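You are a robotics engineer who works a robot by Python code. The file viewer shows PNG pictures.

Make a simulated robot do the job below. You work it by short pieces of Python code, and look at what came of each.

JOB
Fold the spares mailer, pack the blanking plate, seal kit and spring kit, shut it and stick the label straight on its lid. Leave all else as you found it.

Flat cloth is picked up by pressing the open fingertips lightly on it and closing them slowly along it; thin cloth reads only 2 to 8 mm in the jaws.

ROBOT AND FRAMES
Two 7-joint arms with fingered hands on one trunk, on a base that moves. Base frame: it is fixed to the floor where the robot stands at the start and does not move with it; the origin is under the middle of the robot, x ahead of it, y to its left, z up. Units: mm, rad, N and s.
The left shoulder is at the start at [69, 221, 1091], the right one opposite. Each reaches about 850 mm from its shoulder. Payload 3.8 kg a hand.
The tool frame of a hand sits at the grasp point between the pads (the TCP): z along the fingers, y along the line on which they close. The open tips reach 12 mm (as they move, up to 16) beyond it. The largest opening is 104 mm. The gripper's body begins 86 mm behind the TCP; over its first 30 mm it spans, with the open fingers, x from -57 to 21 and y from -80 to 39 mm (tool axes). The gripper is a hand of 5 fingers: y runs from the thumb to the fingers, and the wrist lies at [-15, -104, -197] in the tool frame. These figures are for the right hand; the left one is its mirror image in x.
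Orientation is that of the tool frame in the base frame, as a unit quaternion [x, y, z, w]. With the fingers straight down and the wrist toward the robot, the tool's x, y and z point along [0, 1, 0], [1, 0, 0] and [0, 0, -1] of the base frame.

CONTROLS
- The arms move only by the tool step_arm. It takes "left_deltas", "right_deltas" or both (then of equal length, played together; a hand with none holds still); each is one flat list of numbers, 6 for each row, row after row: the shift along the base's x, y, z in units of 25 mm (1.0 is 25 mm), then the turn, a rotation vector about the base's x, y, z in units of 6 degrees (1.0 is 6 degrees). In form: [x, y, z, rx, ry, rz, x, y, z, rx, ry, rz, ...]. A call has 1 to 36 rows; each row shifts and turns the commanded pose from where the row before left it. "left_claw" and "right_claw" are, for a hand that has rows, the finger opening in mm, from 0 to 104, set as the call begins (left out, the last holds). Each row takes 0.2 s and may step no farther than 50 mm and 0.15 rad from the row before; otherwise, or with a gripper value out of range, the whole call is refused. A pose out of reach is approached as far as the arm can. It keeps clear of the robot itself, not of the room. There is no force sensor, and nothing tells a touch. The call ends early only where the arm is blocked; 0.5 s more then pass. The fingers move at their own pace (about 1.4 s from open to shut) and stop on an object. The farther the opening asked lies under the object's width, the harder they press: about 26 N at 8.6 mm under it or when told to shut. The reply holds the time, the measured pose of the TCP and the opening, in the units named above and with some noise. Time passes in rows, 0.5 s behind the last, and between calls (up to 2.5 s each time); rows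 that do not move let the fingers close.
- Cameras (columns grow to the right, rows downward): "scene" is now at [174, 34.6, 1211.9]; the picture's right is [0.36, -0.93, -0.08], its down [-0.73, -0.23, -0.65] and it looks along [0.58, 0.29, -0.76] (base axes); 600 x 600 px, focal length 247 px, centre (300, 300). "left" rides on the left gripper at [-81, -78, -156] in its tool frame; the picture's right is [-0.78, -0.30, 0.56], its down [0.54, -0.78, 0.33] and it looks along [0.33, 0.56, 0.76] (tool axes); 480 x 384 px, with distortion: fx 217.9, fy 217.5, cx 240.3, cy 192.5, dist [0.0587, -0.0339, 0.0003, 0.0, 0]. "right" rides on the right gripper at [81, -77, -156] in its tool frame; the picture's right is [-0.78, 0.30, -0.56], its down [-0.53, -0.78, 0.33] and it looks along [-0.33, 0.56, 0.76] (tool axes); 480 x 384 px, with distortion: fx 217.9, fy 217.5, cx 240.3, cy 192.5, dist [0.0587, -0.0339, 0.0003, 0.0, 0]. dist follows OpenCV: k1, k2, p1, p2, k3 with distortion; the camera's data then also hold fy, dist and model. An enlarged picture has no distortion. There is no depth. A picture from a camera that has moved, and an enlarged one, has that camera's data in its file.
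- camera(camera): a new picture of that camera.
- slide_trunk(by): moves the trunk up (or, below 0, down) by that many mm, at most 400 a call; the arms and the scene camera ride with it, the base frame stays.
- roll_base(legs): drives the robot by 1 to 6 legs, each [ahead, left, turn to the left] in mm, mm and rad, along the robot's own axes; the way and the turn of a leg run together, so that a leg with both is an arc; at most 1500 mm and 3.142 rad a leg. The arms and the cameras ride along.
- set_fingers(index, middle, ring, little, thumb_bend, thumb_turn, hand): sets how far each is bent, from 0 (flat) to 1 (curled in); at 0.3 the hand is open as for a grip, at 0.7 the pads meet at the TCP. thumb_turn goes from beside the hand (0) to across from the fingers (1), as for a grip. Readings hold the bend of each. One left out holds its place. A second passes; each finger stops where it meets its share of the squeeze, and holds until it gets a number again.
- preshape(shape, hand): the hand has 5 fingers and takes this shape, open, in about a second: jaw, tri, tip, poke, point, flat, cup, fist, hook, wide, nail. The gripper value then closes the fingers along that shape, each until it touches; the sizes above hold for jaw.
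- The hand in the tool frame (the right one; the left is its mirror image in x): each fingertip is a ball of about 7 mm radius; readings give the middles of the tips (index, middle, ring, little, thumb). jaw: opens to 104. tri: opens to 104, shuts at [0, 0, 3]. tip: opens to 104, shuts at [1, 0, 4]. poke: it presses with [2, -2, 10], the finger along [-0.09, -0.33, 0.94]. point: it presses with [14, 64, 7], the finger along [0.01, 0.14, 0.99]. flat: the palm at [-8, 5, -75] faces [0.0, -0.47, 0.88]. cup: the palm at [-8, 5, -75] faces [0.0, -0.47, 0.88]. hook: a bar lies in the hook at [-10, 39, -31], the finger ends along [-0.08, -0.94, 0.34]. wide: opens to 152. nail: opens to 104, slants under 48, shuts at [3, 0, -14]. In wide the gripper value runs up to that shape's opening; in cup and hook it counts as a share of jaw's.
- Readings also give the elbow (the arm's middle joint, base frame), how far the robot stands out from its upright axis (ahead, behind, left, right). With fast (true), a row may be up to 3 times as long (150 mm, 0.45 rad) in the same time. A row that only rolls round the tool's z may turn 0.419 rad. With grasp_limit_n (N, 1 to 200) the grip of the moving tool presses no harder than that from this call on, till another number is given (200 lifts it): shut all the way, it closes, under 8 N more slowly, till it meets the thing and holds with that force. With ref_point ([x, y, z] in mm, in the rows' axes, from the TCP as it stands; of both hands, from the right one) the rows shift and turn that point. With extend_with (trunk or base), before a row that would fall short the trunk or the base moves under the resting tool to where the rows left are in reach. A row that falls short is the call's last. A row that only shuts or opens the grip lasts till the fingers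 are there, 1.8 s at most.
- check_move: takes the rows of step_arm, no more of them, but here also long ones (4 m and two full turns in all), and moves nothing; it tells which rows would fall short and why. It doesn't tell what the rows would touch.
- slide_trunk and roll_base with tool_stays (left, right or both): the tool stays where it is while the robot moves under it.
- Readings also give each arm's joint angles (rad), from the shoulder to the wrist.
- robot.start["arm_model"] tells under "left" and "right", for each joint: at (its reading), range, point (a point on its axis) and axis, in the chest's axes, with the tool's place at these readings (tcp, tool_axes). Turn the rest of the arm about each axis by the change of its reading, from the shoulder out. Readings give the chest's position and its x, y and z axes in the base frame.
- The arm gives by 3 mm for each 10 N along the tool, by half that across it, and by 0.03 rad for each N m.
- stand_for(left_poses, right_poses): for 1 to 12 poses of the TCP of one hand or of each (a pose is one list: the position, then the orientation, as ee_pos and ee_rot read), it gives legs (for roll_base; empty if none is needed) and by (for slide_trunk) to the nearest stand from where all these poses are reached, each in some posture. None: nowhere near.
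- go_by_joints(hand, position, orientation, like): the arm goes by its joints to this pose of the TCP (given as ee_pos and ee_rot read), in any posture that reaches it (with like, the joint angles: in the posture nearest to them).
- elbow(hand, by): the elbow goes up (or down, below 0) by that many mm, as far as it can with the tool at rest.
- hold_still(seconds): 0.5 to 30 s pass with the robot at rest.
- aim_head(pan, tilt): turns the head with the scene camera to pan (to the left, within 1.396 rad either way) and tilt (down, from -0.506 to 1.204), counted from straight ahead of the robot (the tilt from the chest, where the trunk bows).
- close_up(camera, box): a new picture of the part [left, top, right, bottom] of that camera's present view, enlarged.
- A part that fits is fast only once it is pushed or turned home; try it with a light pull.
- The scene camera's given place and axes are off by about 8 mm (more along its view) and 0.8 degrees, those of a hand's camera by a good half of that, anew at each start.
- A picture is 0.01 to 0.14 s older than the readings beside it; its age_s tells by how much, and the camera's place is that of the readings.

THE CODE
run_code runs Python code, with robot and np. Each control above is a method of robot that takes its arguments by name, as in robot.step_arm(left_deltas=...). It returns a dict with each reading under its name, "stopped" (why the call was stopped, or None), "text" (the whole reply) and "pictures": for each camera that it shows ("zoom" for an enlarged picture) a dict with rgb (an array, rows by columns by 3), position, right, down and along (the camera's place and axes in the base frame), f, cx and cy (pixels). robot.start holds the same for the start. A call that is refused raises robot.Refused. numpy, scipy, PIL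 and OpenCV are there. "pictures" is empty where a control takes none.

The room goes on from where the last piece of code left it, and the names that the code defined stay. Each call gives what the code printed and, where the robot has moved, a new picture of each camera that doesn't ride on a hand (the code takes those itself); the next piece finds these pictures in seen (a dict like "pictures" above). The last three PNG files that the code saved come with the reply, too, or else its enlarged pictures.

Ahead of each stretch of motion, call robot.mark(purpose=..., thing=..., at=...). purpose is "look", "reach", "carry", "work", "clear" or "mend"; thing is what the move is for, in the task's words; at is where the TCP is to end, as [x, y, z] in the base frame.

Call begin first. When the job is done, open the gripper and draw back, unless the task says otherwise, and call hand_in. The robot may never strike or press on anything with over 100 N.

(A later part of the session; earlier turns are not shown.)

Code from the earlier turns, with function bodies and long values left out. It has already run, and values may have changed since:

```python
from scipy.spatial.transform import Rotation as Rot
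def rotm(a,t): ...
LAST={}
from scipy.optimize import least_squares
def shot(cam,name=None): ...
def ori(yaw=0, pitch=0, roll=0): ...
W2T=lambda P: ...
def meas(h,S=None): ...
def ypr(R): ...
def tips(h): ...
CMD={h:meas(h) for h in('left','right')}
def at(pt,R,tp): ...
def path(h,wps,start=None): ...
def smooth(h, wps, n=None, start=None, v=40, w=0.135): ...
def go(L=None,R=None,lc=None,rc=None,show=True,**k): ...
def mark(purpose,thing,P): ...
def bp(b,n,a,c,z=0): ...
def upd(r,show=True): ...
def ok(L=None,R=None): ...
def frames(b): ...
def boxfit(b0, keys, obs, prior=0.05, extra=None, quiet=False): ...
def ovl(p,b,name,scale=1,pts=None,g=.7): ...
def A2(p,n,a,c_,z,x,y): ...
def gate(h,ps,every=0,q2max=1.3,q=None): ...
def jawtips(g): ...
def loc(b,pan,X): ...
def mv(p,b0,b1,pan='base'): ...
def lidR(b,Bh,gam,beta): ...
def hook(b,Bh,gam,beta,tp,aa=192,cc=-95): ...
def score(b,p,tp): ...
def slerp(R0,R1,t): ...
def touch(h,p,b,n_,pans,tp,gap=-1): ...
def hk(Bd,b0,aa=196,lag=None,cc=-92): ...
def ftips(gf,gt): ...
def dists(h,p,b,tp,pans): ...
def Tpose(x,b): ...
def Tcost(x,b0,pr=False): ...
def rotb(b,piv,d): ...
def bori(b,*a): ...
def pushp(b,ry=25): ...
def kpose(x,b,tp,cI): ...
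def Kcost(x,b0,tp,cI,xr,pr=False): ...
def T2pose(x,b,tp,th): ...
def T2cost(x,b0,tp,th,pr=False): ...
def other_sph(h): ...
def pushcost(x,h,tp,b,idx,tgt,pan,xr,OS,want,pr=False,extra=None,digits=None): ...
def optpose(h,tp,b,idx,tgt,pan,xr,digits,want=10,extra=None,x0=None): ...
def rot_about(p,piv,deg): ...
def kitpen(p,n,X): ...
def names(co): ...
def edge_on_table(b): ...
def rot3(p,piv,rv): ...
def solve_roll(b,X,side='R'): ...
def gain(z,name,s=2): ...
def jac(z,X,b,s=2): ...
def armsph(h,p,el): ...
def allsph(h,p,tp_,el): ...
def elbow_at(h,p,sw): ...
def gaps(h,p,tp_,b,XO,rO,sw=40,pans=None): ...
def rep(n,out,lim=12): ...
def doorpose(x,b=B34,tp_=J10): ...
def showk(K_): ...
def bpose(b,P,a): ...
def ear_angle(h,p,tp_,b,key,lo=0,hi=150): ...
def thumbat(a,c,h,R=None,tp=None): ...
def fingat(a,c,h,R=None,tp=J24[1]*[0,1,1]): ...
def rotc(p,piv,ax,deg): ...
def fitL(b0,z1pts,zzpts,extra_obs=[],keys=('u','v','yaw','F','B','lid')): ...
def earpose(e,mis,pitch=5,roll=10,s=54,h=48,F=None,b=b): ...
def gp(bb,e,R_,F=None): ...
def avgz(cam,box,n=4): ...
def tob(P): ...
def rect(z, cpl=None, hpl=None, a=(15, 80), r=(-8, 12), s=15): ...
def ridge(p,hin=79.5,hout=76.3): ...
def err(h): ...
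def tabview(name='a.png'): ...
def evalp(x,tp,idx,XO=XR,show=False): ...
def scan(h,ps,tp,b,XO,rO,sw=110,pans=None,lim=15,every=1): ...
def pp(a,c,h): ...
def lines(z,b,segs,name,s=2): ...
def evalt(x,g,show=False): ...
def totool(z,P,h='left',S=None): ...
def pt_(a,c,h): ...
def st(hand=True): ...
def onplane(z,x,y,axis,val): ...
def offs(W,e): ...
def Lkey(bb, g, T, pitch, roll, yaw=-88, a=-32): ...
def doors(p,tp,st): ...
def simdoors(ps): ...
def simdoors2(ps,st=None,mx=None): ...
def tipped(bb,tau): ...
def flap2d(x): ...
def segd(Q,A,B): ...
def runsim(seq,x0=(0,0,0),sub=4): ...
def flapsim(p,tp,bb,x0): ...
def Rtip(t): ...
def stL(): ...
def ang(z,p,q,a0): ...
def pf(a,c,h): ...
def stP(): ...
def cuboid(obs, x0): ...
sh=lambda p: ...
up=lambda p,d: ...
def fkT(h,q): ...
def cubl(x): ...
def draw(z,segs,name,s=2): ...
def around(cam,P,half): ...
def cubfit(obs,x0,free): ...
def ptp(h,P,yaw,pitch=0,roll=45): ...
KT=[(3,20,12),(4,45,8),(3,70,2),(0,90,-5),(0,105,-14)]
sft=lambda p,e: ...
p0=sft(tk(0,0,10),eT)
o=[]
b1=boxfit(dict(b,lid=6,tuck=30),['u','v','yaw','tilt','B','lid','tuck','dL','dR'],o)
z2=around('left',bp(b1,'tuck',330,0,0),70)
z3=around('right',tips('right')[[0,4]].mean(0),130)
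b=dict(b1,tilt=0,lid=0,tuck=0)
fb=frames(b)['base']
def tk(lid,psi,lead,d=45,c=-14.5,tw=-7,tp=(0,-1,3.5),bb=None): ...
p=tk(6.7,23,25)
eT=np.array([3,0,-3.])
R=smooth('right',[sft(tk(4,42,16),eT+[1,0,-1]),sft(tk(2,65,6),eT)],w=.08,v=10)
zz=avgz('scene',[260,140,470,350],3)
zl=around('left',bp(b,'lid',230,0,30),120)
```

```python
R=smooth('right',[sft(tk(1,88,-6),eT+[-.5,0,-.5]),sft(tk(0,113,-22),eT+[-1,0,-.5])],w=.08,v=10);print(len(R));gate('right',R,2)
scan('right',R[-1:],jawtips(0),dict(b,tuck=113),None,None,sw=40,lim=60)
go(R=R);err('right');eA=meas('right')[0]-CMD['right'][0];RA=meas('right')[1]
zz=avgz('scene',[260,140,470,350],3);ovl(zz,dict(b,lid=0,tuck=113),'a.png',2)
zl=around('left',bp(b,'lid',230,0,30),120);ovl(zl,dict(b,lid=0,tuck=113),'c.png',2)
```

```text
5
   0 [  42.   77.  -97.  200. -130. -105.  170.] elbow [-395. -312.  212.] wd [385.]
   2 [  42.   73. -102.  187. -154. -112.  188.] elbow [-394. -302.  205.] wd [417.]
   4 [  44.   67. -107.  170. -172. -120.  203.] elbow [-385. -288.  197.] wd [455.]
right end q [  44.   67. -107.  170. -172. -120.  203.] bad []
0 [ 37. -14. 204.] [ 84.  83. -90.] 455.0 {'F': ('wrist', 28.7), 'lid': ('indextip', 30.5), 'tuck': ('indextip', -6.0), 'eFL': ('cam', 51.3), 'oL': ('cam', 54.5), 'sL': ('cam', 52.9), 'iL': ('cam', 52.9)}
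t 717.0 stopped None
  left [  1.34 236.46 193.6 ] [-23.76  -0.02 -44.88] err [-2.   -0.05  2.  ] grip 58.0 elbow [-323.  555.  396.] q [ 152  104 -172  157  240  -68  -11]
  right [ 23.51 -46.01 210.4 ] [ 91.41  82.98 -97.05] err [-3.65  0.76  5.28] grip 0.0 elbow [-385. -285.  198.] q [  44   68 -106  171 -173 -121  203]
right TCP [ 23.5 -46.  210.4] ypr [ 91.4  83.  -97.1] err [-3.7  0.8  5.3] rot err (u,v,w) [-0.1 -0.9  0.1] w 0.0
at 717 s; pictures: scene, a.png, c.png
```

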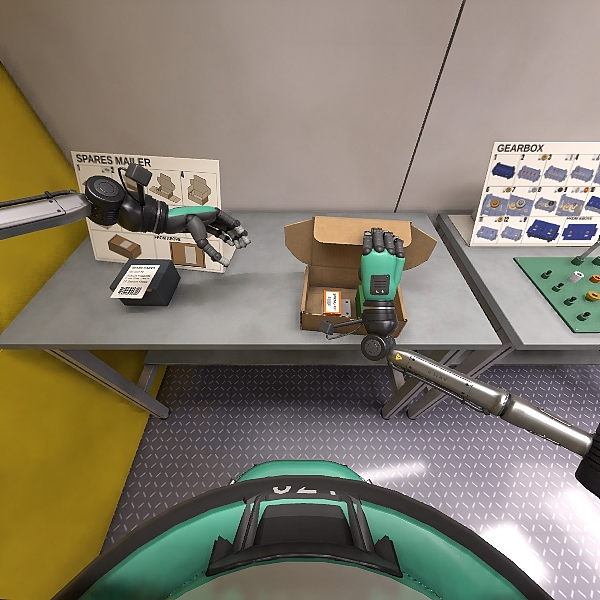

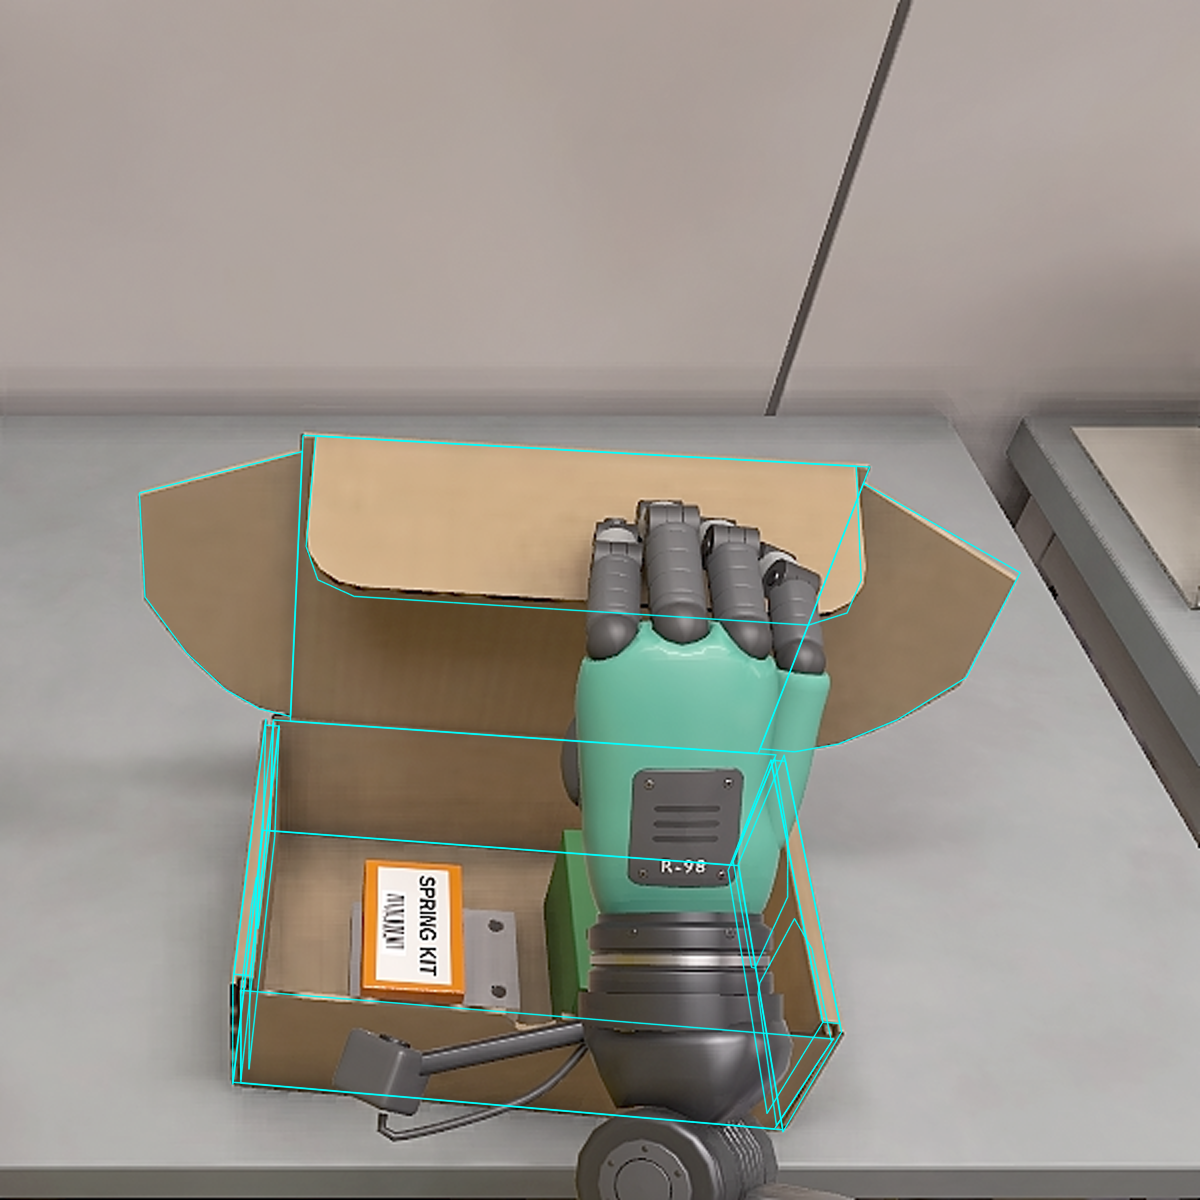

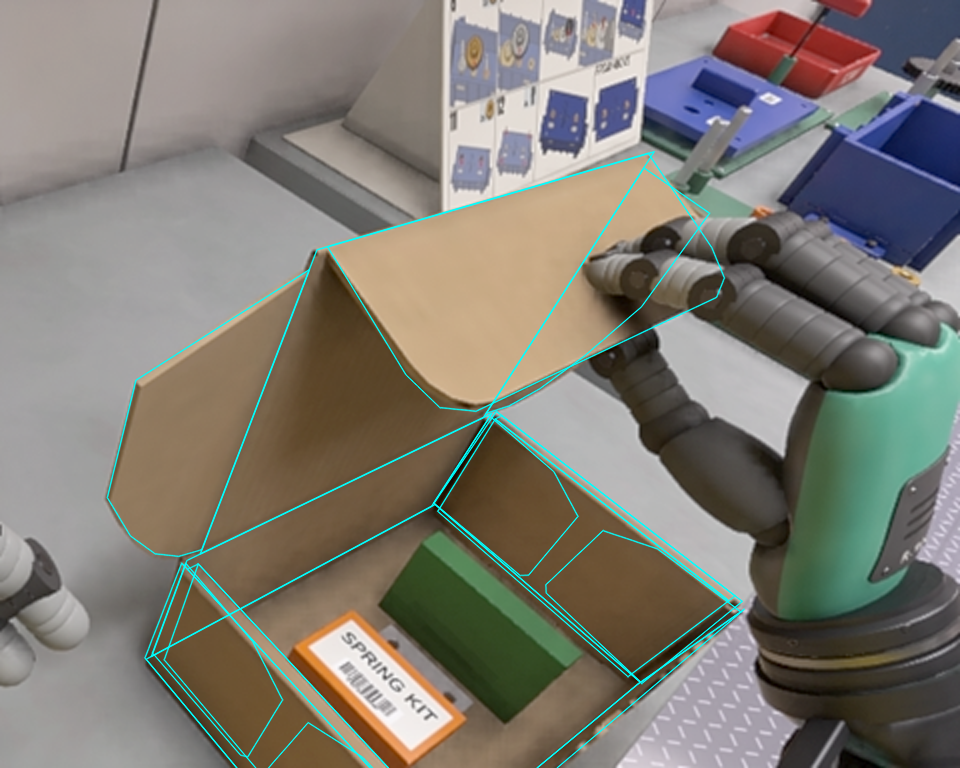

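```python
cr=CMD['right'];e0=np.array([1.5,0,-1.5])
P1=sft(bpose(b,(25,-15,222),(0,66,0)),e0);P2=bpose(b,(-25,-25,243),(0,55,5))
Rs=ptp('right',bp(b,'base',70,-235,200),-25)
Ra=path('right',[(*P1,6)]);Rb=smooth('right',[P2,bpose(b,(-50,-150,215),(10,25,25)),Rs],start=P1,v=36)
gate('right',Ra+Rb,3);scan('right',[P1]+Rb,jawtips(85),dict(b,tuck=54,B=87),None,None,sw=40,lim=30)
ok(R=Ra+Rb)
mark('clear','tuck flap of the mailer',P2[0]);go(R=Ra,rc=85);err('right')
zz=avgz('scene',[260,140,470,350],3);ovl(zz,dict(b,lid=0,tuck=54),'a.png',2)
zl=around('left',bp(b,'lid',230,0,30),120);ovl(zl,dict(b,lid=0,tuck=54),'c.png',2)
```

```text
0 [  42.   69. -104.  177. -163. -116.  197.] elbow [-391. -292.  198.] wd [439.]
   3 [  37.   72.  -95.  197. -132. -108.  175.] elbow [-402. -301.  200.] wd [394.]
   6 [  30.   83.  -84.  229.  -86. -111.  147.] elbow [-420. -328.  217.] wd [310.]
   9 [ 17. 134. -56. 250. -28. -87. 168.] elbow [-459. -407.  340.] wd [255.]
   12 [ 36. 184. -75. 227. -56. -13. 255.] elbow [-494. -413.  480.] wd [316.]
   15 [ 68. 158. -89. 173. -64.  68. 267.] elbow [-468. -419.  412.] wd [449.]
   17 [ 89. 118. -82. 109. -87. 129. 272.] elbow [-383. -388.  346.] wd [561.]
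right end q [ 89. 118. -82. 109. -87. 129. 272.] bad [(9, np.float64(0.0), np.float64(1.34), np.float64(0.23)), (10, np.float64(0.0), np.float64(1.64), np.float64(0.32)), (11, np.float64(0.0), np.float64(1.83), np.float64(0.34)), (12, np.float64(0.0), np.float64(1.84), np.float64(0.27)), (13, np.float64(0.0), np.float64(1.78), np.float64(0.28)), (14, np.float64(0.0), np.float64(1.7), np.float64(0.26))]
0 [ 26. -15. 220.] [-6. 66. -0.] 367.0 {'tuck': ('littletip', -1.4)}
1 [-10. -21. 238.] [-6. 59.  3.] 310.0 {'tuck': ('middletip', 11.1)}
2 [-29. -28. 243.] [-5. 53.  6.] 278.0 {'tuck': ('middletip', 23.5)}
3 [-39. -43. 240.] [-4. 47. 10.] 261.0 {'tuck': ('ringtip', 26.6)}
4 [-46. -66. 235.] [-3. 42. 14.] 255.0 {'tuck': ('ringtip', 28.5)}
5 [-50. -94. 228.] [-1. 36. 18.] 263.0 {}
6 [ -51. -122.  221.] [ 2. 31. 21.] 285.0 {}
7 [ -50. -149.  215.] [ 4. 25. 25.] 316.0 {}
8 [ -45. -173.  210.] [ 7. 20. 28.] 353.0 {}
9 [ -36. -197.  205.] [ 9. 15. 32.] 398.0 {}
10 [ -22. -221.  200.] [12.  9. 36.] 449.0 {}
11 [  -4. -246.  195.] [16.  5. 41.] 504.0 {}
12 [  17. -271.  190.] [19. -0. 45.] 561.0 {}
check 18 rows: every row is in reach
right fingertips at the last pose, as now bent (base frame): [[746.0, -319.0, 1040.0], [752.0, -327.0, 1030.0], [758.0, -340.0, 1022.0], [773.0, -355.0, 1020.0], [738.0, -330.0, 1039.0]]
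t 718.7 stopped None
  left [  3.32 235.77 191.6 ] [-23.76  -0.02 -44.88] err [-0.01 -0.73 -0.  ] grip 58.0 elbow [-323.  554.  397.] q [ 152  104 -172  158  240  -68  -11]
  right [ 15.6  -45.94 222.4 ] [-5.95 66.19  0.17] err [-1.26  0.48  0.4 ] grip 81.3 elbow [-401. -305.  207.] q [  37   74  -92  209 -108 -110  160]
right TCP [ 15.6 -45.9 222.4] ypr [-6.  66.2  0.2] err [-1.3  0.5  0.4] rot err (u,v,w) [ 0.  -0.2 -0.1] w 81.3
at 719 s; pictures: scene, a.png, c.png
```

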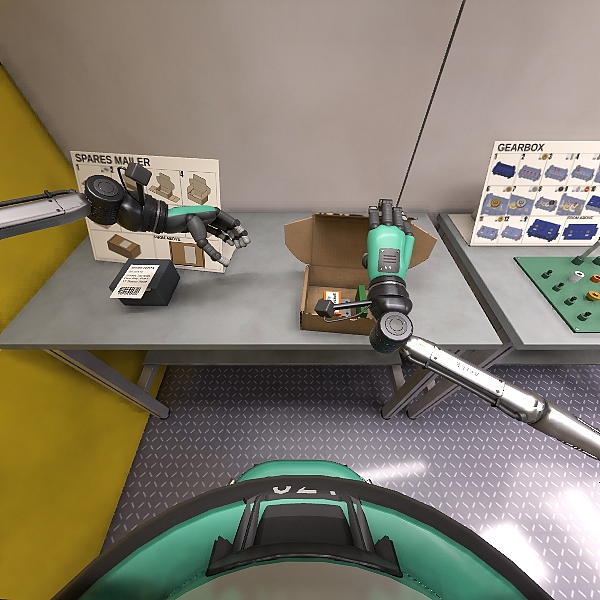

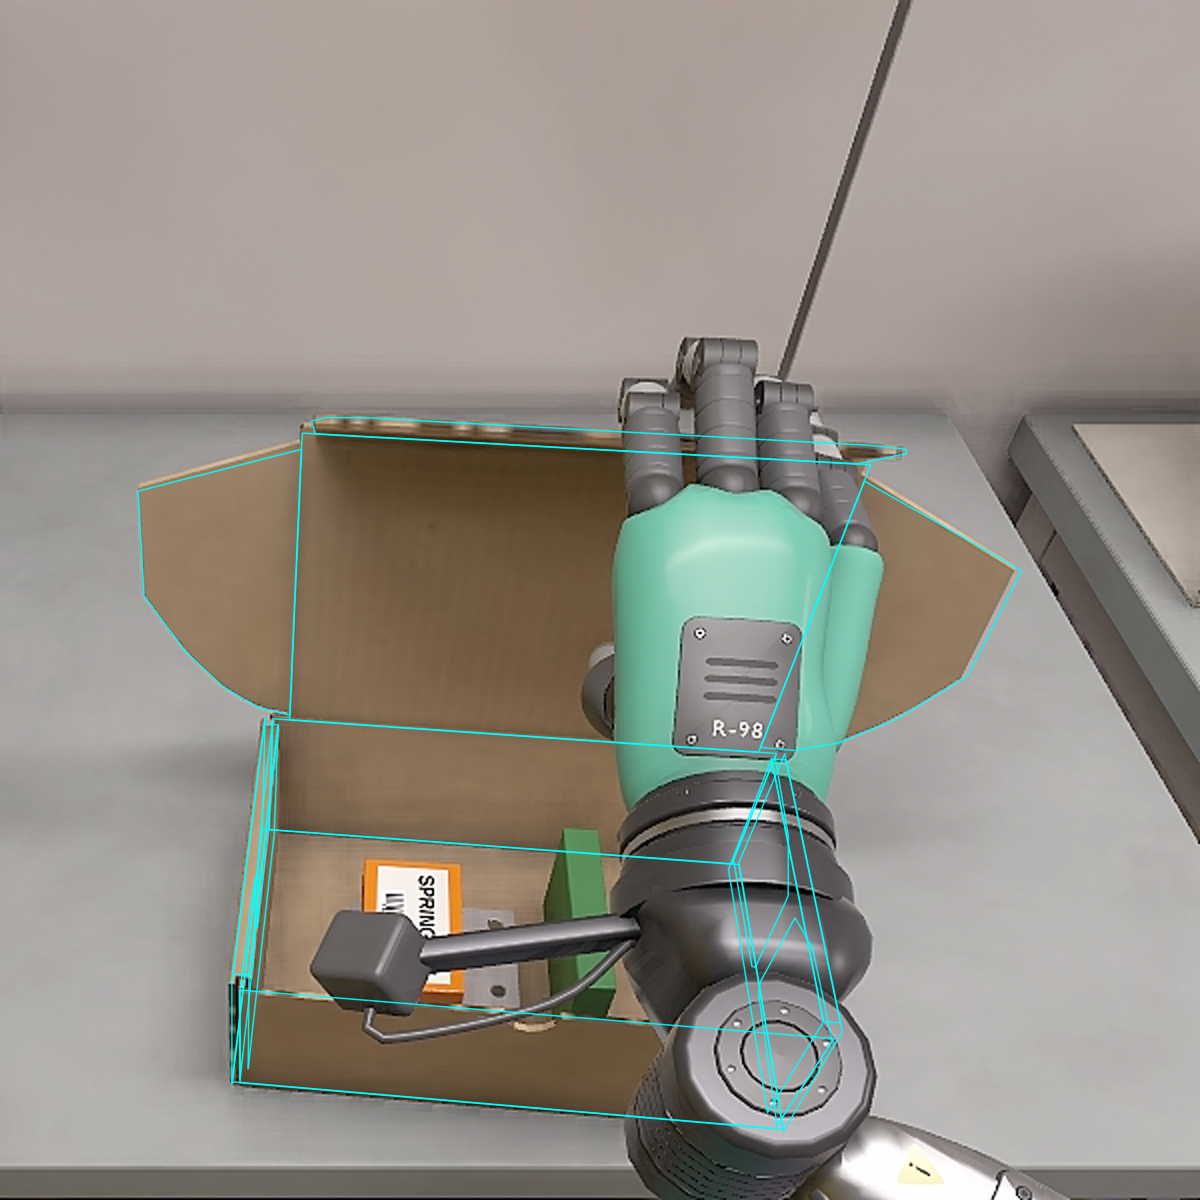

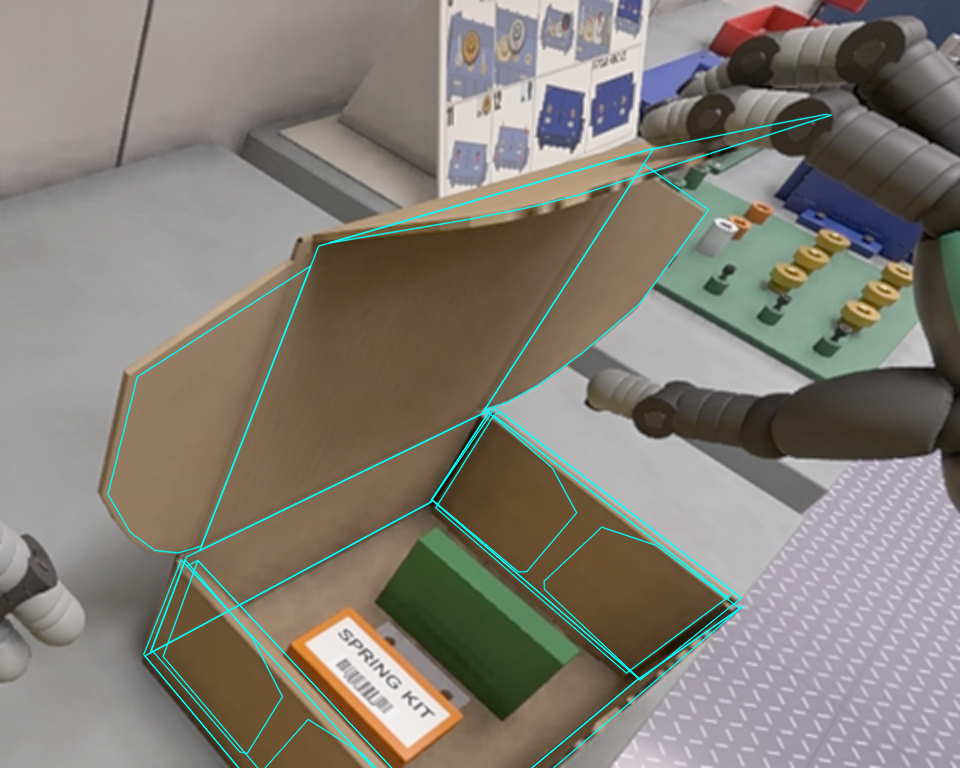

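```python
o=[]
A2(zz,'lid',299,107.5,0,303,428);A2(zz,'dL',268,173.5,0,139,487);A2(zz,'dL',216,173.5,0,145,595);A2(zz,'dR',268,-173.5,0,1016,570);A2(zz,'dR',216,-173.5,0,962,676)
A2(zz,'oL',-77,119,-1.3,233,1083);A2(zz,'oL',-77,194.5,0,233,981);A2(zz,'B',151,115.5,0,266,717)
A2(zl,'lid',299,107.5,0,300,239);A2(zl,'dL',268,173.5,0,126,374);A2(zl,'dL',216,173.5,0,101,491);A2(zl,'oL',77,119,-1.3,146,654);A2(zl,'dR',268,-173.5,0,706,207)
b1=boxfit(dict(b,lid=0,tuck=58),['u','v','yaw','B','lid','dL','dR'],o)
b=b1;fb=frames(b)['base'];Mi=np.linalg.inv(fb)
def fl(h,lid,phi,lead,s_=103,d=44,ro=45,bb=None,tp=(0,-1,3.5),tw=0):
    s=1 if h=='left' else -1;k='dL' if s>0 else 'dR';bb=dict(bb or b,lid=lid);bb[k]=phi
    Rl=rotm([0,0,1],np.radians(bb['yaw']))@rotm([0,-1,0],np.radians(bb['B']-90+lid-tw))
    return at(bp(bb,k,151+s_,s*(107.5+d),0),Rl@ori(s*(phi+lead),0,-s*ro),tp)
back=lambda p,d:(p[0]-p[1][:,2]*d,p[1])
PLf=fl('left',b['lid'],b['dL'],5);PRf=fl('right',b['lid'],b['dR'],0)
cl=CMD['left'];cr=CMD['right']
R=smooth('right',[(cr[0]+[-8,-25,10],cr[1]),bpose(b,(15,-140,238),(0,50,12)),back(PRf,62),PRf],v=30)
L=smooth('left',[back(PLf,62),PLf],v=30)
qr,_=gate('right',R,2);ql,_=gate('left',L,2)
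scan('right',R,lambda i:jawtips(max(45,81-15*i)),b,None,None,sw=40,lim=20);scan('left',L,jawtips(45),b,None,None,sw=80,lim=20)
KF=[(0,30,8),(0,60,-8),(0,80,-20),(0,98,-30),(25,98,-30),(53,98,-30)]
for h,q,p in(('right',qr,PRf),('left',ql,PLf)):
    ps=smooth(h,[fl(h,*k) for k in KF],start=p,w=.1);gate(h,ps,3,q=q)
```

```text
{'u': -6.6, 'v': -29.2, 'yaw': -5.2, 'B': 88.6, 'lid': -1.4, 'dL': -1.1, 'dR': 21.1}
res [1.5 0.8 1.6 1.1 0.2 1.1 0.5 2.7 2.6 2.  0.9 2.8 0.9]
   0 [  34.   84.  -87.  215. -104. -109.  163.] elbow [-411. -328.  220.] wd [347.]
   2 [ 27. 121. -71. 228. -73. -92. 181.] elbow [-443. -391.  302.] wd [314.]
   4 [ 23. 149. -61. 228. -52. -72. 205.] elbow [-461. -415.  382.] wd [314.]
   6 [ 27. 159. -57. 224. -18. -59. 208.] elbow [-466. -417.  410.] wd [325.]
   8 [ 29. 159. -50. 215.  32. -47. 185.] elbow [-466. -417.  414.] wd [350.]
   10 [ 35. 150. -45. 201.  95. -51. 140.] elbow [-457. -415.  391.] wd [384.]
   12 [ 46. 136. -46. 186. 129. -68. 116.] elbow [-438. -408.  359.] wd [418.]
   14 [ 49. 118. -53. 184. 106. -70. 126.] elbow [-416. -389.  314.] wd [425.]
right end q [ 49. 118. -53. 184. 106. -70. 126.] bad [(3, np.float64(0.0), np.float64(1.39), np.float64(0.18)), (4, np.float64(0.0), np.float64(1.49), np.float64(0.11)), (5, np.float64(0.0), np.float64(1.55), np.float64(0.16)), (6, np.float64(0.0), np.float64(1.59), np.float64(0.18)), (7, np.float64(0.0), np.float64(1.6), np.float64(0.22)), (8, np.float64(0.0), np.float64(1.59), np.float64(0.28))]
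   0 [ 158.   97. -175.  152.  235.  -63.    4.] elbow [-302.  541.  405.] wd [490.]
   2 [ 170.   83. -187.  146.  223.  -49.   35.] elbow [-273.  513.  427.] wd [503.]
   4 [ 187.   70. -211.  150.  206.  -31.   77.] elbow [-256.  486.  463.] wd [495.]
   6 [ 185.   56. -222.  147.  201.  -16.   90.] elbow [-235.  453.  460.] wd [501.]
left end q [ 185.   56. -222.  147.  201.  -16.   90.] bad []
0 [ 19. -41. 231.] [-6. 66.  0.] 347.0 {'tuck': ('indextip', 7.5)}
1 [ 17. -71. 234.] [-6. 61.  4.] 326.0 {'tuck': ('indextip', 1.7)}
2 [  15. -104.  236.] [-6. 57.  7.] 314.0 {'tuck': ('indextip', -4.5)}
3 [  15. -131.  238.] [-6. 52. 10.] 312.0 {'tuck': ('indextip', 17.0)}
4 [  16. -145.  238.] [-8. 48. 15.] 314.0 {}
5 [  18. -156.  238.] [-13.  42.  21.] 317.0 {}
6 [  22. -166.  237.] [-17.  36.  26.] 325.0 {}
7 [  26. -174.  236.] [-19.  29.  30.] 336.0 {}
8 [  31. -181.  235.] [-22.  23.  33.] 350.0 {}
9 [  37. -186.  233.] [-23.  16.  37.] 366.0 {}
10 [  43. -190.  231.] [-25.   9.  39.] 384.0 {}
11 [  49. -192.  228.] [-26.   3.  42.] 402.0 {}
12 [  55. -191.  224.] [-26.  -3.  44.] 418.0 {}
13 [  61. -176.  207.] [-26.  -3.  44.] 421.0 {}
14 [  67. -151.  181.] [-26.  -3.  44.] 425.0 {}
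0 [ 19. 253. 208.] [-19.  -1. -45.] 490.0 {}
1 [ 46. 240. 218.] [-14.  -1. -45.] 498.0 {}
2 [ 68. 225. 223.] [ -9.  -2. -45.] 503.0 {}
3 [ 81. 209. 224.] [ -4.  -2. -45.] 500.0 {}
4 [ 84. 192. 223.] [ -1.  -3. -45.] 495.0 {}
5 [ 86. 173. 207.] [ -1.  -3. -45.] 497.0 {}
6 [ 85. 154. 180.] [ -1.  -3. -45.] 501.0 {}
   0 [ 45. 118. -52. 190.  87. -74. 148.] elbow [-420. -390.  313.] wd [410.]
   3 [  37.  110.  -48.  207.   43. -103.  195.] elbow [-421. -379.  289.] wd [368.]
   6 [  44.   88.  -58.  215.   12. -146.  217.] elbow [-391. -339.  243.] wd [348.]
   9 [  41.   79.  -70.  217.  -19. -156.  237.] elbow [-391. -319.  220.] wd [344.]
   12 [  22.   85.  -81.  218.  -66. -143.  271.] elbow [-436. -331.  214.] wd [341.]
   15 [  -8.   63.  -65.  198. -126. -121.  300.] elbow [-499. -283.  169.] wd [391.]
   17 [  -8.   56.  -68.  176. -157. -125.  300.] elbow [-500. -264.  158.] wd [442.]
right end q [  -8.   56.  -68.  176. -157. -125.  300.] bad [(16, np.float64(0.14), np.float64(0.43), np.float64(0.31)), (17, np.float64(0.31), np.float64(0.56), np.float64(0.21))]
   0 [ 207.   38. -257.  155.  240.    7.   85.] elbow [-232.  410.  518.] wd [485.]
   3 [ 236.    7. -257.  187.  286.   44.   78.] elbow [-261.  321.  598.] wd [443.]
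   6 [ 273.  -40. -257.  209.  286.   52.  155.] elbow [-354.  188.  641.] wd [420.]
   9 [ 297.  -40. -257.  197.  286.   11.  231.] elbow [-412.  188.  667.] wd [432.]
   12 [ 297.  -40. -257.  193.  257.   -1.  300.] elbow [-412.  188.  667.] wd [441.]
   15 [ 110.   30. -173.  179.  286.  181.  -13.] elbow [-242.  374.  272.] wd [435.]
   18 [ 120.   14. -211.  161.  281.  195.   28.] elbow [-229.  333.  287.] wd [473.]
   20 [ 108.    6. -217.  138.  265.  201.   41.] elbow [-246.  311.  255.] wd [516.]
left end q [ 108.    6. -217.  138.  265.  201.   41.] bad [(1, np.float64(0.18), np.float64(0.31), np.float64(0.47)), (2, np.float64(0.47), np.float64(0.2), np.float64(0.14)), (3, np.float64(0.71), np.float64(0.07), np.float64(0.13)), (4, np.float64(0.92), np.float64(-0.09), np.float64(0.2)), (5, np.float64(1.06), np.float64(-0.4), np.float64(0.47)), (6, np.float64(1.04), np.float64(-0.4), np.float64(0.1))]
at 719 s; pictures: none, as the robot has not moved
```

```python
def iksw(h,p,sw,seed):
    el=elbow_at(h,p,sw)
    def f(q):
        (P,R),e=fkT(h,q);return np.r_[(P-p[0])/300,Rot.from_matrix(R@p[1].T).as_rotvec(),(e-el)/600]
    s=least_squares(f,seed);return s.x,fkT(h,s.x)[1]
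def swof(h,p,el):
    return min(range(-30,180,2),key=lambda sw:np.linalg.norm(elbow_at(h,p,sw)-el))
print('sw now',swof('left',CMD['left'],W2T(LAST['left_elbow'])),swof('right',CMD['right'],W2T(LAST['right_elbow'])))
for h in('left','right'):
  for ro in(45,30):
    for sw in(20,45,70):
        q=np.array([.5,.9,-.6,1.8,.8,-.9,1.2]);print(h,'roll',ro,'sw',sw)
        for k in [(0,5,0),(0,45,0),(0,98,-30),(28,98,-30),(53,98,-30)]:
            q,el=iksw(h,fl(h,*k,ro=ro),sw,q);print('    ',k,np.round(q*100),el.round())
```

```text
sw now 92 58
left roll 45 sw 20
     (0, 5, 0) [  63.   17.  -31.  153.   73. -116.   63.] [-307.  357.  191.]
     (0, 45, 0) [  42.    3.  -50.  186.  -20. -133.  149.] [-358.  313.  155.]
     (0, 98, -30) [  47.  -17.  -68.  169.  -66. -159.  189.] [-352.  248.  167.]
     (28, 98, -30) [  15.    1.  -84.  177. -118. -120.  243.] [-440.  297.  128.]
     (53, 98, -30) [  10.   -0.  -86.  138. -185. -119.  322.] [-455.  295.  126.]
left roll 45 sw 45
     (0, 5, 0) [ 78.  45. -66. 153.  95. -95.  84.] [-291.  428.  232.]
     (0, 45, 0) [  65.   33.  -78.  186.    1. -136.  183.] [-313.  391.  195.]
     (0, 98, -30) [  72.    6.  -94.  169.  -32. -174.  216.] [-294.  311.  199.]
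     (28, 98, -30) [  44.   20. -113.  177.  -92. -148.  259.] [-365.  350.  153.]
     (53, 98, -30) [  35.   15. -121.  138. -149. -145.  319.] [-392.  333.  140.]
left roll 45 sw 70
     (0, 5, 0) [ 107.   65. -111.  153.  115.  -70.  104.] [-272.  473.  299.]
     (0, 45, 0) [  98.   53. -116.  186.   22. -132.  216.] [-270.  442.  269.]
     (0, 98, -30) [ 103.   22. -126.  169.    4. -178.  247.] [-244.  353.  263.]
     (28, 98, -30) [  80.   30. -147.  177.  -62. -170.  282.] [-292.  375.  209.]
     (53, 98, -30) [  64.   20. -158.  138. -114. -170.  325.] [-327.  346.  175.]
left roll 30 sw 20
     (0, 5, 0) [  70.   10.  -35.  153.   48. -134.   61.] [-290.  335.  203.]
     (0, 45, 0) [  57.   -6.  -51.  173.  -25. -158.  133.] [-323.  284.  178.]
     (0, 98, -30) [  62.  -26.  -63.  153.  -59. -179.  171.] [-319.  224.  197.]
     (28, 98, -30) [  23.   -7.  -83.  178. -100. -142.  212.] [-416.  275.  136.]
     (53, 98, -30) [  10.    1.  -90.  154. -156. -123.  281.] [-456.  296.  125.]
left roll 30 sw 45
     (0, 5, 0) [  86.   37.  -69.  153.   73. -118.   85.] [-271.  405.  243.]
     (0, 45, 0) [  78.   21.  -79.  173.    6. -161.  165.] [-281.  358.  216.]
     (0, 98, -30) [  84.   -3.  -90.  153.  -19. -190.  199.] [-269.  284.  227.]
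     (28, 98, -30) [  53.   14. -110.  178.  -71. -166.  233.] [-342.  330.  164.]
     (53, 98, -30) [  37.   16. -122.  154. -124. -151.  285.] [-385.  337.  143.]
left roll 30 sw 70
     (0, 5, 0) [ 114.   57. -112.  153.   96.  -97.  107.] [-253.  451.  309.]
     (0, 45, 0) [ 108.   41. -115.  173.   37. -154.  195.] [-245.  409.  286.]
     (0, 98, -30) [ 112.   12. -121.  153.   24. -189.  229.] [-228.  325.  286.]
     (28, 98, -30) [  87.   25. -142.  178.  -36. -183.  261.] [-274.  360.  224.]
     (53, 98, -30) [  69.   22. -158.  154.  -90. -176.  299.] [-314.  351.  185.]
right roll 45 sw 20
     (0, 5, 0) [  41.   56.    9.  159.  109. -123.   42.] [-375. -282.  198.]
     (0, 45, 0) [  16.   40.    1.  209.   19. -127.  132.] [-431. -239.  153.]
     (0, 98, -30) [  24.   25.  -27.  211.  -37. -156.  174.] [-407. -190.  143.]
     (28, 98, -30) [-21.  31. -32. 215. -98. -98. 238.] [-534. -205.  137.]
     (53, 98, -30) [ -25.   28.  -38.  175. -187.  -97.  336.] [-546. -194.  136.]
right roll 45 sw 45
     (0, 5, 0) [ 44.  88. -22. 159. 136. -95.  53.] [-391. -347.  252.]
     (0, 45, 0) [  20.   79.  -20.  209.   32. -118.  169.] [-430. -329.  214.]
     (0, 98, -30) [  41.   62.  -53.  211.  -11. -165.  209.] [-379. -282.  195.]
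     (28, 98, -30) [  -1.   67.  -59.  215.  -84. -127.  262.] [-479. -293.  176.]
     (53, 98, -30) [  -5.   58.  -73.  175. -155. -128.  331.] [-492. -267.  159.]
right roll 45 sw 70
     (0, 5, 0) [ 75. 117. -78. 159. 167. -66.  55.] [-391. -386.  329.]
     (0, 45, 0) [  48.  116.  -62.  209.   40. -105.  206.] [-414. -385.  306.]
     (0, 98, -30) [  78.   91.  -97.  211.   16. -164.  245.] [-346. -341.  281.]
     (28, 98, -30) [  42.   94. -108.  215.  -65. -152.  289.] [-408. -346.  242.]
     (53, 98, -30) [  33.   78. -122.  175. -125. -159.  337.] [-419. -310.  200.]
right roll 30 sw 20
     (0, 5, 0) [  49.   53.    2.  166.   82. -137.   44.] [-356. -273.  202.]
     (0, 45, 0) [  34.   37.   -8.  202.   10. -156.  120.] [-382. -229.  165.]
     (0, 98, -30) [  43.   21.  -29.  198.  -35. -182.  156.] [-358. -177.  160.]
     (28, 98, -30) [  -8.   29.  -35.  220.  -76. -126.  201.] [-499. -198.  132.]
     (53, 98, -30) [ -26.   30.  -41.  193. -150.  -99.  287.] [-551. -200.  138.]
right roll 30 sw 45
     (0, 5, 0) [  55.   86.  -29.  166.  108. -113.   62.] [-372. -341.  258.]
     (0, 45, 0) [  44.   75.  -34.  202.   34. -149.  154.] [-381. -317.  224.]
     (0, 98, -30) [  60.   55.  -57.  199.    2. -187.  191.] [-335. -265.  211.]
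     (28, 98, -30) [  13.   65.  -61.  220.  -58. -149.  231.] [-447. -287.  176.]
     (53, 98, -30) [  -4.   62.  -73.  193. -125. -133.  294.] [-490. -278.  165.]
right roll 30 sw 70
     (0, 5, 0) [ 89. 115. -87. 166. 132. -84.  76.] [-374. -382.  338.]
     (0, 45, 0) [  78.  108.  -82.  202.   55. -133.  186.] [-371. -372.  314.]
     (0, 98, -30) [  95.   83. -101.  199.   38. -181.  226.] [-312. -323.  295.]
     (28, 98, -30) [  55.   92. -108.  220.  -35. -166.  264.] [-383. -342.  251.]
     (53, 98, -30) [  38.   83. -124.  193.  -99. -163.  308.] [-411. -321.  213.]
at 719 s; pictures: none, as the robot has not moved
```

```python
PLf=fl('left',b['lid'],b['dL'],3,s_=104,d=38,ro=42);PRf=fl('right',b['lid'],b['dR'],0,s_=104,d=38,ro=42)
R=smooth('right',[bpose(b,(22,-22,250),(0,48,0)),bpose(b,(28,-60,282),(-3,25,8)),bpose(b,(45,-145,275),(-12,6,25)),back(PRf,55),PRf],v=32)
qr,_=gate('right',R,2,q2max=1.45)
scan('right',R,lambda i:jawtips(max(55,81-15*i)),b,None,None,sw=40,lim=20)
for h,p in(('left',PLf),('right',PRf)):
    tp=jawtips(0)*([-1,1,1] if h=='left' else 1);X=loc(b,'dL' if h=='left' else 'dR',tp@p[1].T+p[0]);print(h,'s,d',np.c_[X[:,0]-151,np.abs(X[:,1])-107.5].round())
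for k in [(0,45,0),(0,70,-12),(0,92,-26)]:
    pl=fl('left',*k,s_=104,d=38,ro=42);pr=fl('right',*k,s_=104,d=38,ro=42);bb=dict(b,lid=0,dL=k[1],dR=k[1])
    n_,XR,rR=allsph('right',pr,jawtips(0),elbow_at('right',pr,45));scan('left',[pl],jawtips(0),bb,XR,rR,sw=45,lim=60,pans=['lid','tuck','sL','F'])
```

```text
0 [  40.   76.  -86.  218.  -82. -112.  142.] elbow [-395. -311.  211.] wd [341.]
   2 [  51.   78.  -75.  228.  -32. -123.  116.] elbow [-373. -317.  229.] wd [314.]
   4 [  62.   83.  -59.  227.   18. -134.  103.] elbow [-356. -329.  255.] wd [318.]
   6 [  63.   89.  -42.  218.   54. -134.   99.] elbow [-363. -345.  271.] wd [342.]
   8 [  57.   96.  -25.  202.   85. -129.   95.] elbow [-381. -361.  282.] wd [381.]
   10 [  40.   97.  -10.  192.   99. -116.   98.] elbow [-406. -365.  271.] wd [405.]
   12 [  31.   90.   -8.  185.   98. -105.  101.] elbow [-415. -353.  248.] wd [421.]
   13 [  33.   84.  -16.  184.   89. -102.  105.] elbow [-407. -340.  235.] wd [425.]
right end q [  33.   84.  -16.  184.   89. -102.  105.] bad []
0 [ 23. -17. 233.] [-5. 59. -0.] 341.0 {'tuck': ('littletip', 11.4)}
1 [ 22. -20. 245.] [-5. 52. -0.] 324.0 {'tuck': ('middletip', 12.9)}
2 [ 22. -25. 256.] [-6. 45.  1.] 314.0 {'tuck': ('middletip', 15.7)}
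3 [ 24. -34. 268.] [-7. 38.  4.] 312.0 {}
4 [ 26. -48. 279.] [-8. 31.  6.] 318.0 {}
5 [ 28. -63. 282.] [-9. 24.  9.] 330.0 {}
6 [ 33. -86. 281.] [-12.  19.  14.] 342.0 {}
7 [  38. -113.  279.] [-14.  14.  19.] 359.0 {}
8 [  43. -138.  276.] [-17.   8.  23.] 381.0 {}
9 [  48. -156.  269.] [-19.   4.  29.] 395.0 {}
10 [  53. -172.  250.] [-23.   1.  35.] 405.0 {}
11 [  58. -180.  227.] [-26.  -2.  40.] 416.0 {}
12 [  63. -171.  205.] [-26.  -3.  41.] 421.0 {}
13 [  70. -145.  182.] [-26.  -3.  41.] 425.0 {}
left s,d [[108.  34.]
 [ 96.  46.]
 [ 89.  61.]
 [ 87.  80.]
 [104.  38.]]
right s,d [[108.  33.]
 [ 96.  46.]
 [ 89.  60.]
 [ 87.  80.]
 [104.  38.]]
0 [ 53. 137. 182.] [ 40.  -1. -41.] 428.0 {'lid': ('indextip', 25.7), 'tuck': ('thumb', 42.7)}
0 [ 43. 123. 182.] [ 53.  -1. -41.] 439.0 {'lid': ('indextip', 23.9), 'tuck': ('thenar', 33.3)}
0 [ 41. 108. 183.] [ 61.  -1. -41.] 458.0 {'lid': ('indextip', 22.1), 'tuck': ('thenar', 28.0), 'other': ('cam', 39.7)}
at 719 s; pictures: none, as the robot has not moved
```

```python
mark('reach','dust flaps of the mailer',PLf[0])
r=robot.elbow(hand='left',by=-150);upd(r)
L=smooth('left',[back(PLf,60),PLf],v=22,n=len(R));ql,_=gate('left',L,4)
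scan('left',L,jawtips(55),b,None,None,sw=45,lim=15)
ok(L,R);go(L,R,lc=50,rc=55)
for h in('left','right'):
    X=loc(b,'dL' if h=='left' else 'dR',tips(h));print(h,np.c_[X[:,0]-151,np.abs(X[:,1])-107.5,X[:,2]].round(1))
zz=avgz('scene',[250,150,470,370],3);ovl(zz,b,'a.png',2)
zl=around('left',tips('left')[[0,4]].mean(0),130);ovl(zl,b,'b.png',2)
zr=around('right',tips('right')[[0,4]].mean(0),130);ovl(zr,b,'c.png',2)
```

```text
t 720.8 stopped None
  left [  2.94 235.9  191.4 ] [-23.72  -0.13 -44.93] err [-0.39 -0.6  -0.2 ] grip 58.2 elbow [-341.  501.  245.] q [  65   74  -45  158  160 -118   17]
  right [ 15.76 -45.79 222.2 ] [-5.95 66.19  0.17] err [-1.1   0.64  0.2 ] grip 83.8 elbow [-401. -305.  207.] q [  37   74  -92  209 -108 -110  160]
   0 [  71.   71.  -48.  155.  155. -117.   23.] elbow [-328.  496.  250.] wd [485.]
   4 [  87.   59.  -58.  145.  136. -112.   44.] elbow [-289.  466.  264.] wd [503.]
   8 [  93.   52.  -66.  146.  115. -107.   70.] elbow [-272.  445.  268.] wd [503.]
   12 [  90.   45.  -71.  145.  104. -101.   78.] elbow [-271.  428.  256.] wd [504.]
   13 [ 88.  44. -73. 144. 102. -98.  79.] elbow [-273.  423.  250.] wd [505.]
left end q [ 88.  44. -73. 144. 102. -98.  79.] bad []
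0 [  3. 258. 200.] [-22.  -0. -45.] 485.0 {}
1 [ 19. 251. 208.] [-19.  -1. -44.] 490.0 {}
2 [ 34. 243. 214.] [-17.  -1. -44.] 495.0 {}
3 [ 47. 235. 219.] [-15.  -1. -44.] 500.0 {}
4 [ 58. 227. 222.] [-13.  -2. -44.] 503.0 {}
5 [ 68. 219. 224.] [-11.  -2. -43.] 505.0 {}
6 [ 76. 211. 225.] [ -9.  -2. -43.] 506.0 {}
7 [ 81. 202. 226.] [ -7.  -2. -42.] 505.0 {}
8 [ 85. 193. 226.] [ -5.  -3. -42.] 503.0 {}
9 [ 86. 184. 225.] [ -3.  -3. -42.] 500.0 {}
10 [ 87. 175. 220.] [ -3.  -3. -42.] 501.0 {}
11 [ 87. 166. 209.] [ -3.  -3. -42.] 503.0 {}
12 [ 86. 157. 196.] [ -3.  -3. -42.] 504.0 {}
13 [ 85. 148. 181.] [ -3.  -3. -42.] 505.0 {}
check 14 rows: every row is in reach
left fingertips at the last pose, as now bent (base frame): [[752.0, 100.0, 1033.0], [748.0, 112.0, 1022.0], [744.0, 126.0, 1013.0], [740.0, 145.0, 1013.0], [680.0, 85.0, 1033.0]]
right fingertips at the last pose, as now bent (base frame): [[820.0, -191.0, 1031.0], [818.0, -204.0, 1020.0], [815.0, -219.0, 1013.0], [812.0, -240.0, 1014.0], [720.0, -184.0, 1033.0]]
t 724.8 stopped None
  left [ 92.54 111.2  185.2 ] [ -3.54  -2.78 -41.95] err [1.43 0.82 2.33] grip 49.3 elbow [-272.  420.  251.] q [ 87  43 -71 144 102 -99  77]
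  right [  48.15 -181.32  183.3 ] [-26.49  -2.71  40.54] err [-1.33 -0.91 -0.32] grip 54.8 elbow [-408. -341.  234.] q [  33   83  -16  184   87 -104  105]
left [[110.6  36.5 -34.3]
 [ 98.7  48.6 -33.1]
 [ 89.1  63.4 -34.7]
 [ 89.9  81.7 -35.4]
 [106.4  37.3  30.1]]
right [[107.4  35.2 -35.4]
 [ 96.   47.3 -35.4]
 [ 89.   61.9 -35.3]
 [ 86.1  82.1 -37.2]
 [104.   40.4  35.4]]
at 725 s; pictures: scene, a.png, b.png, c.png
```

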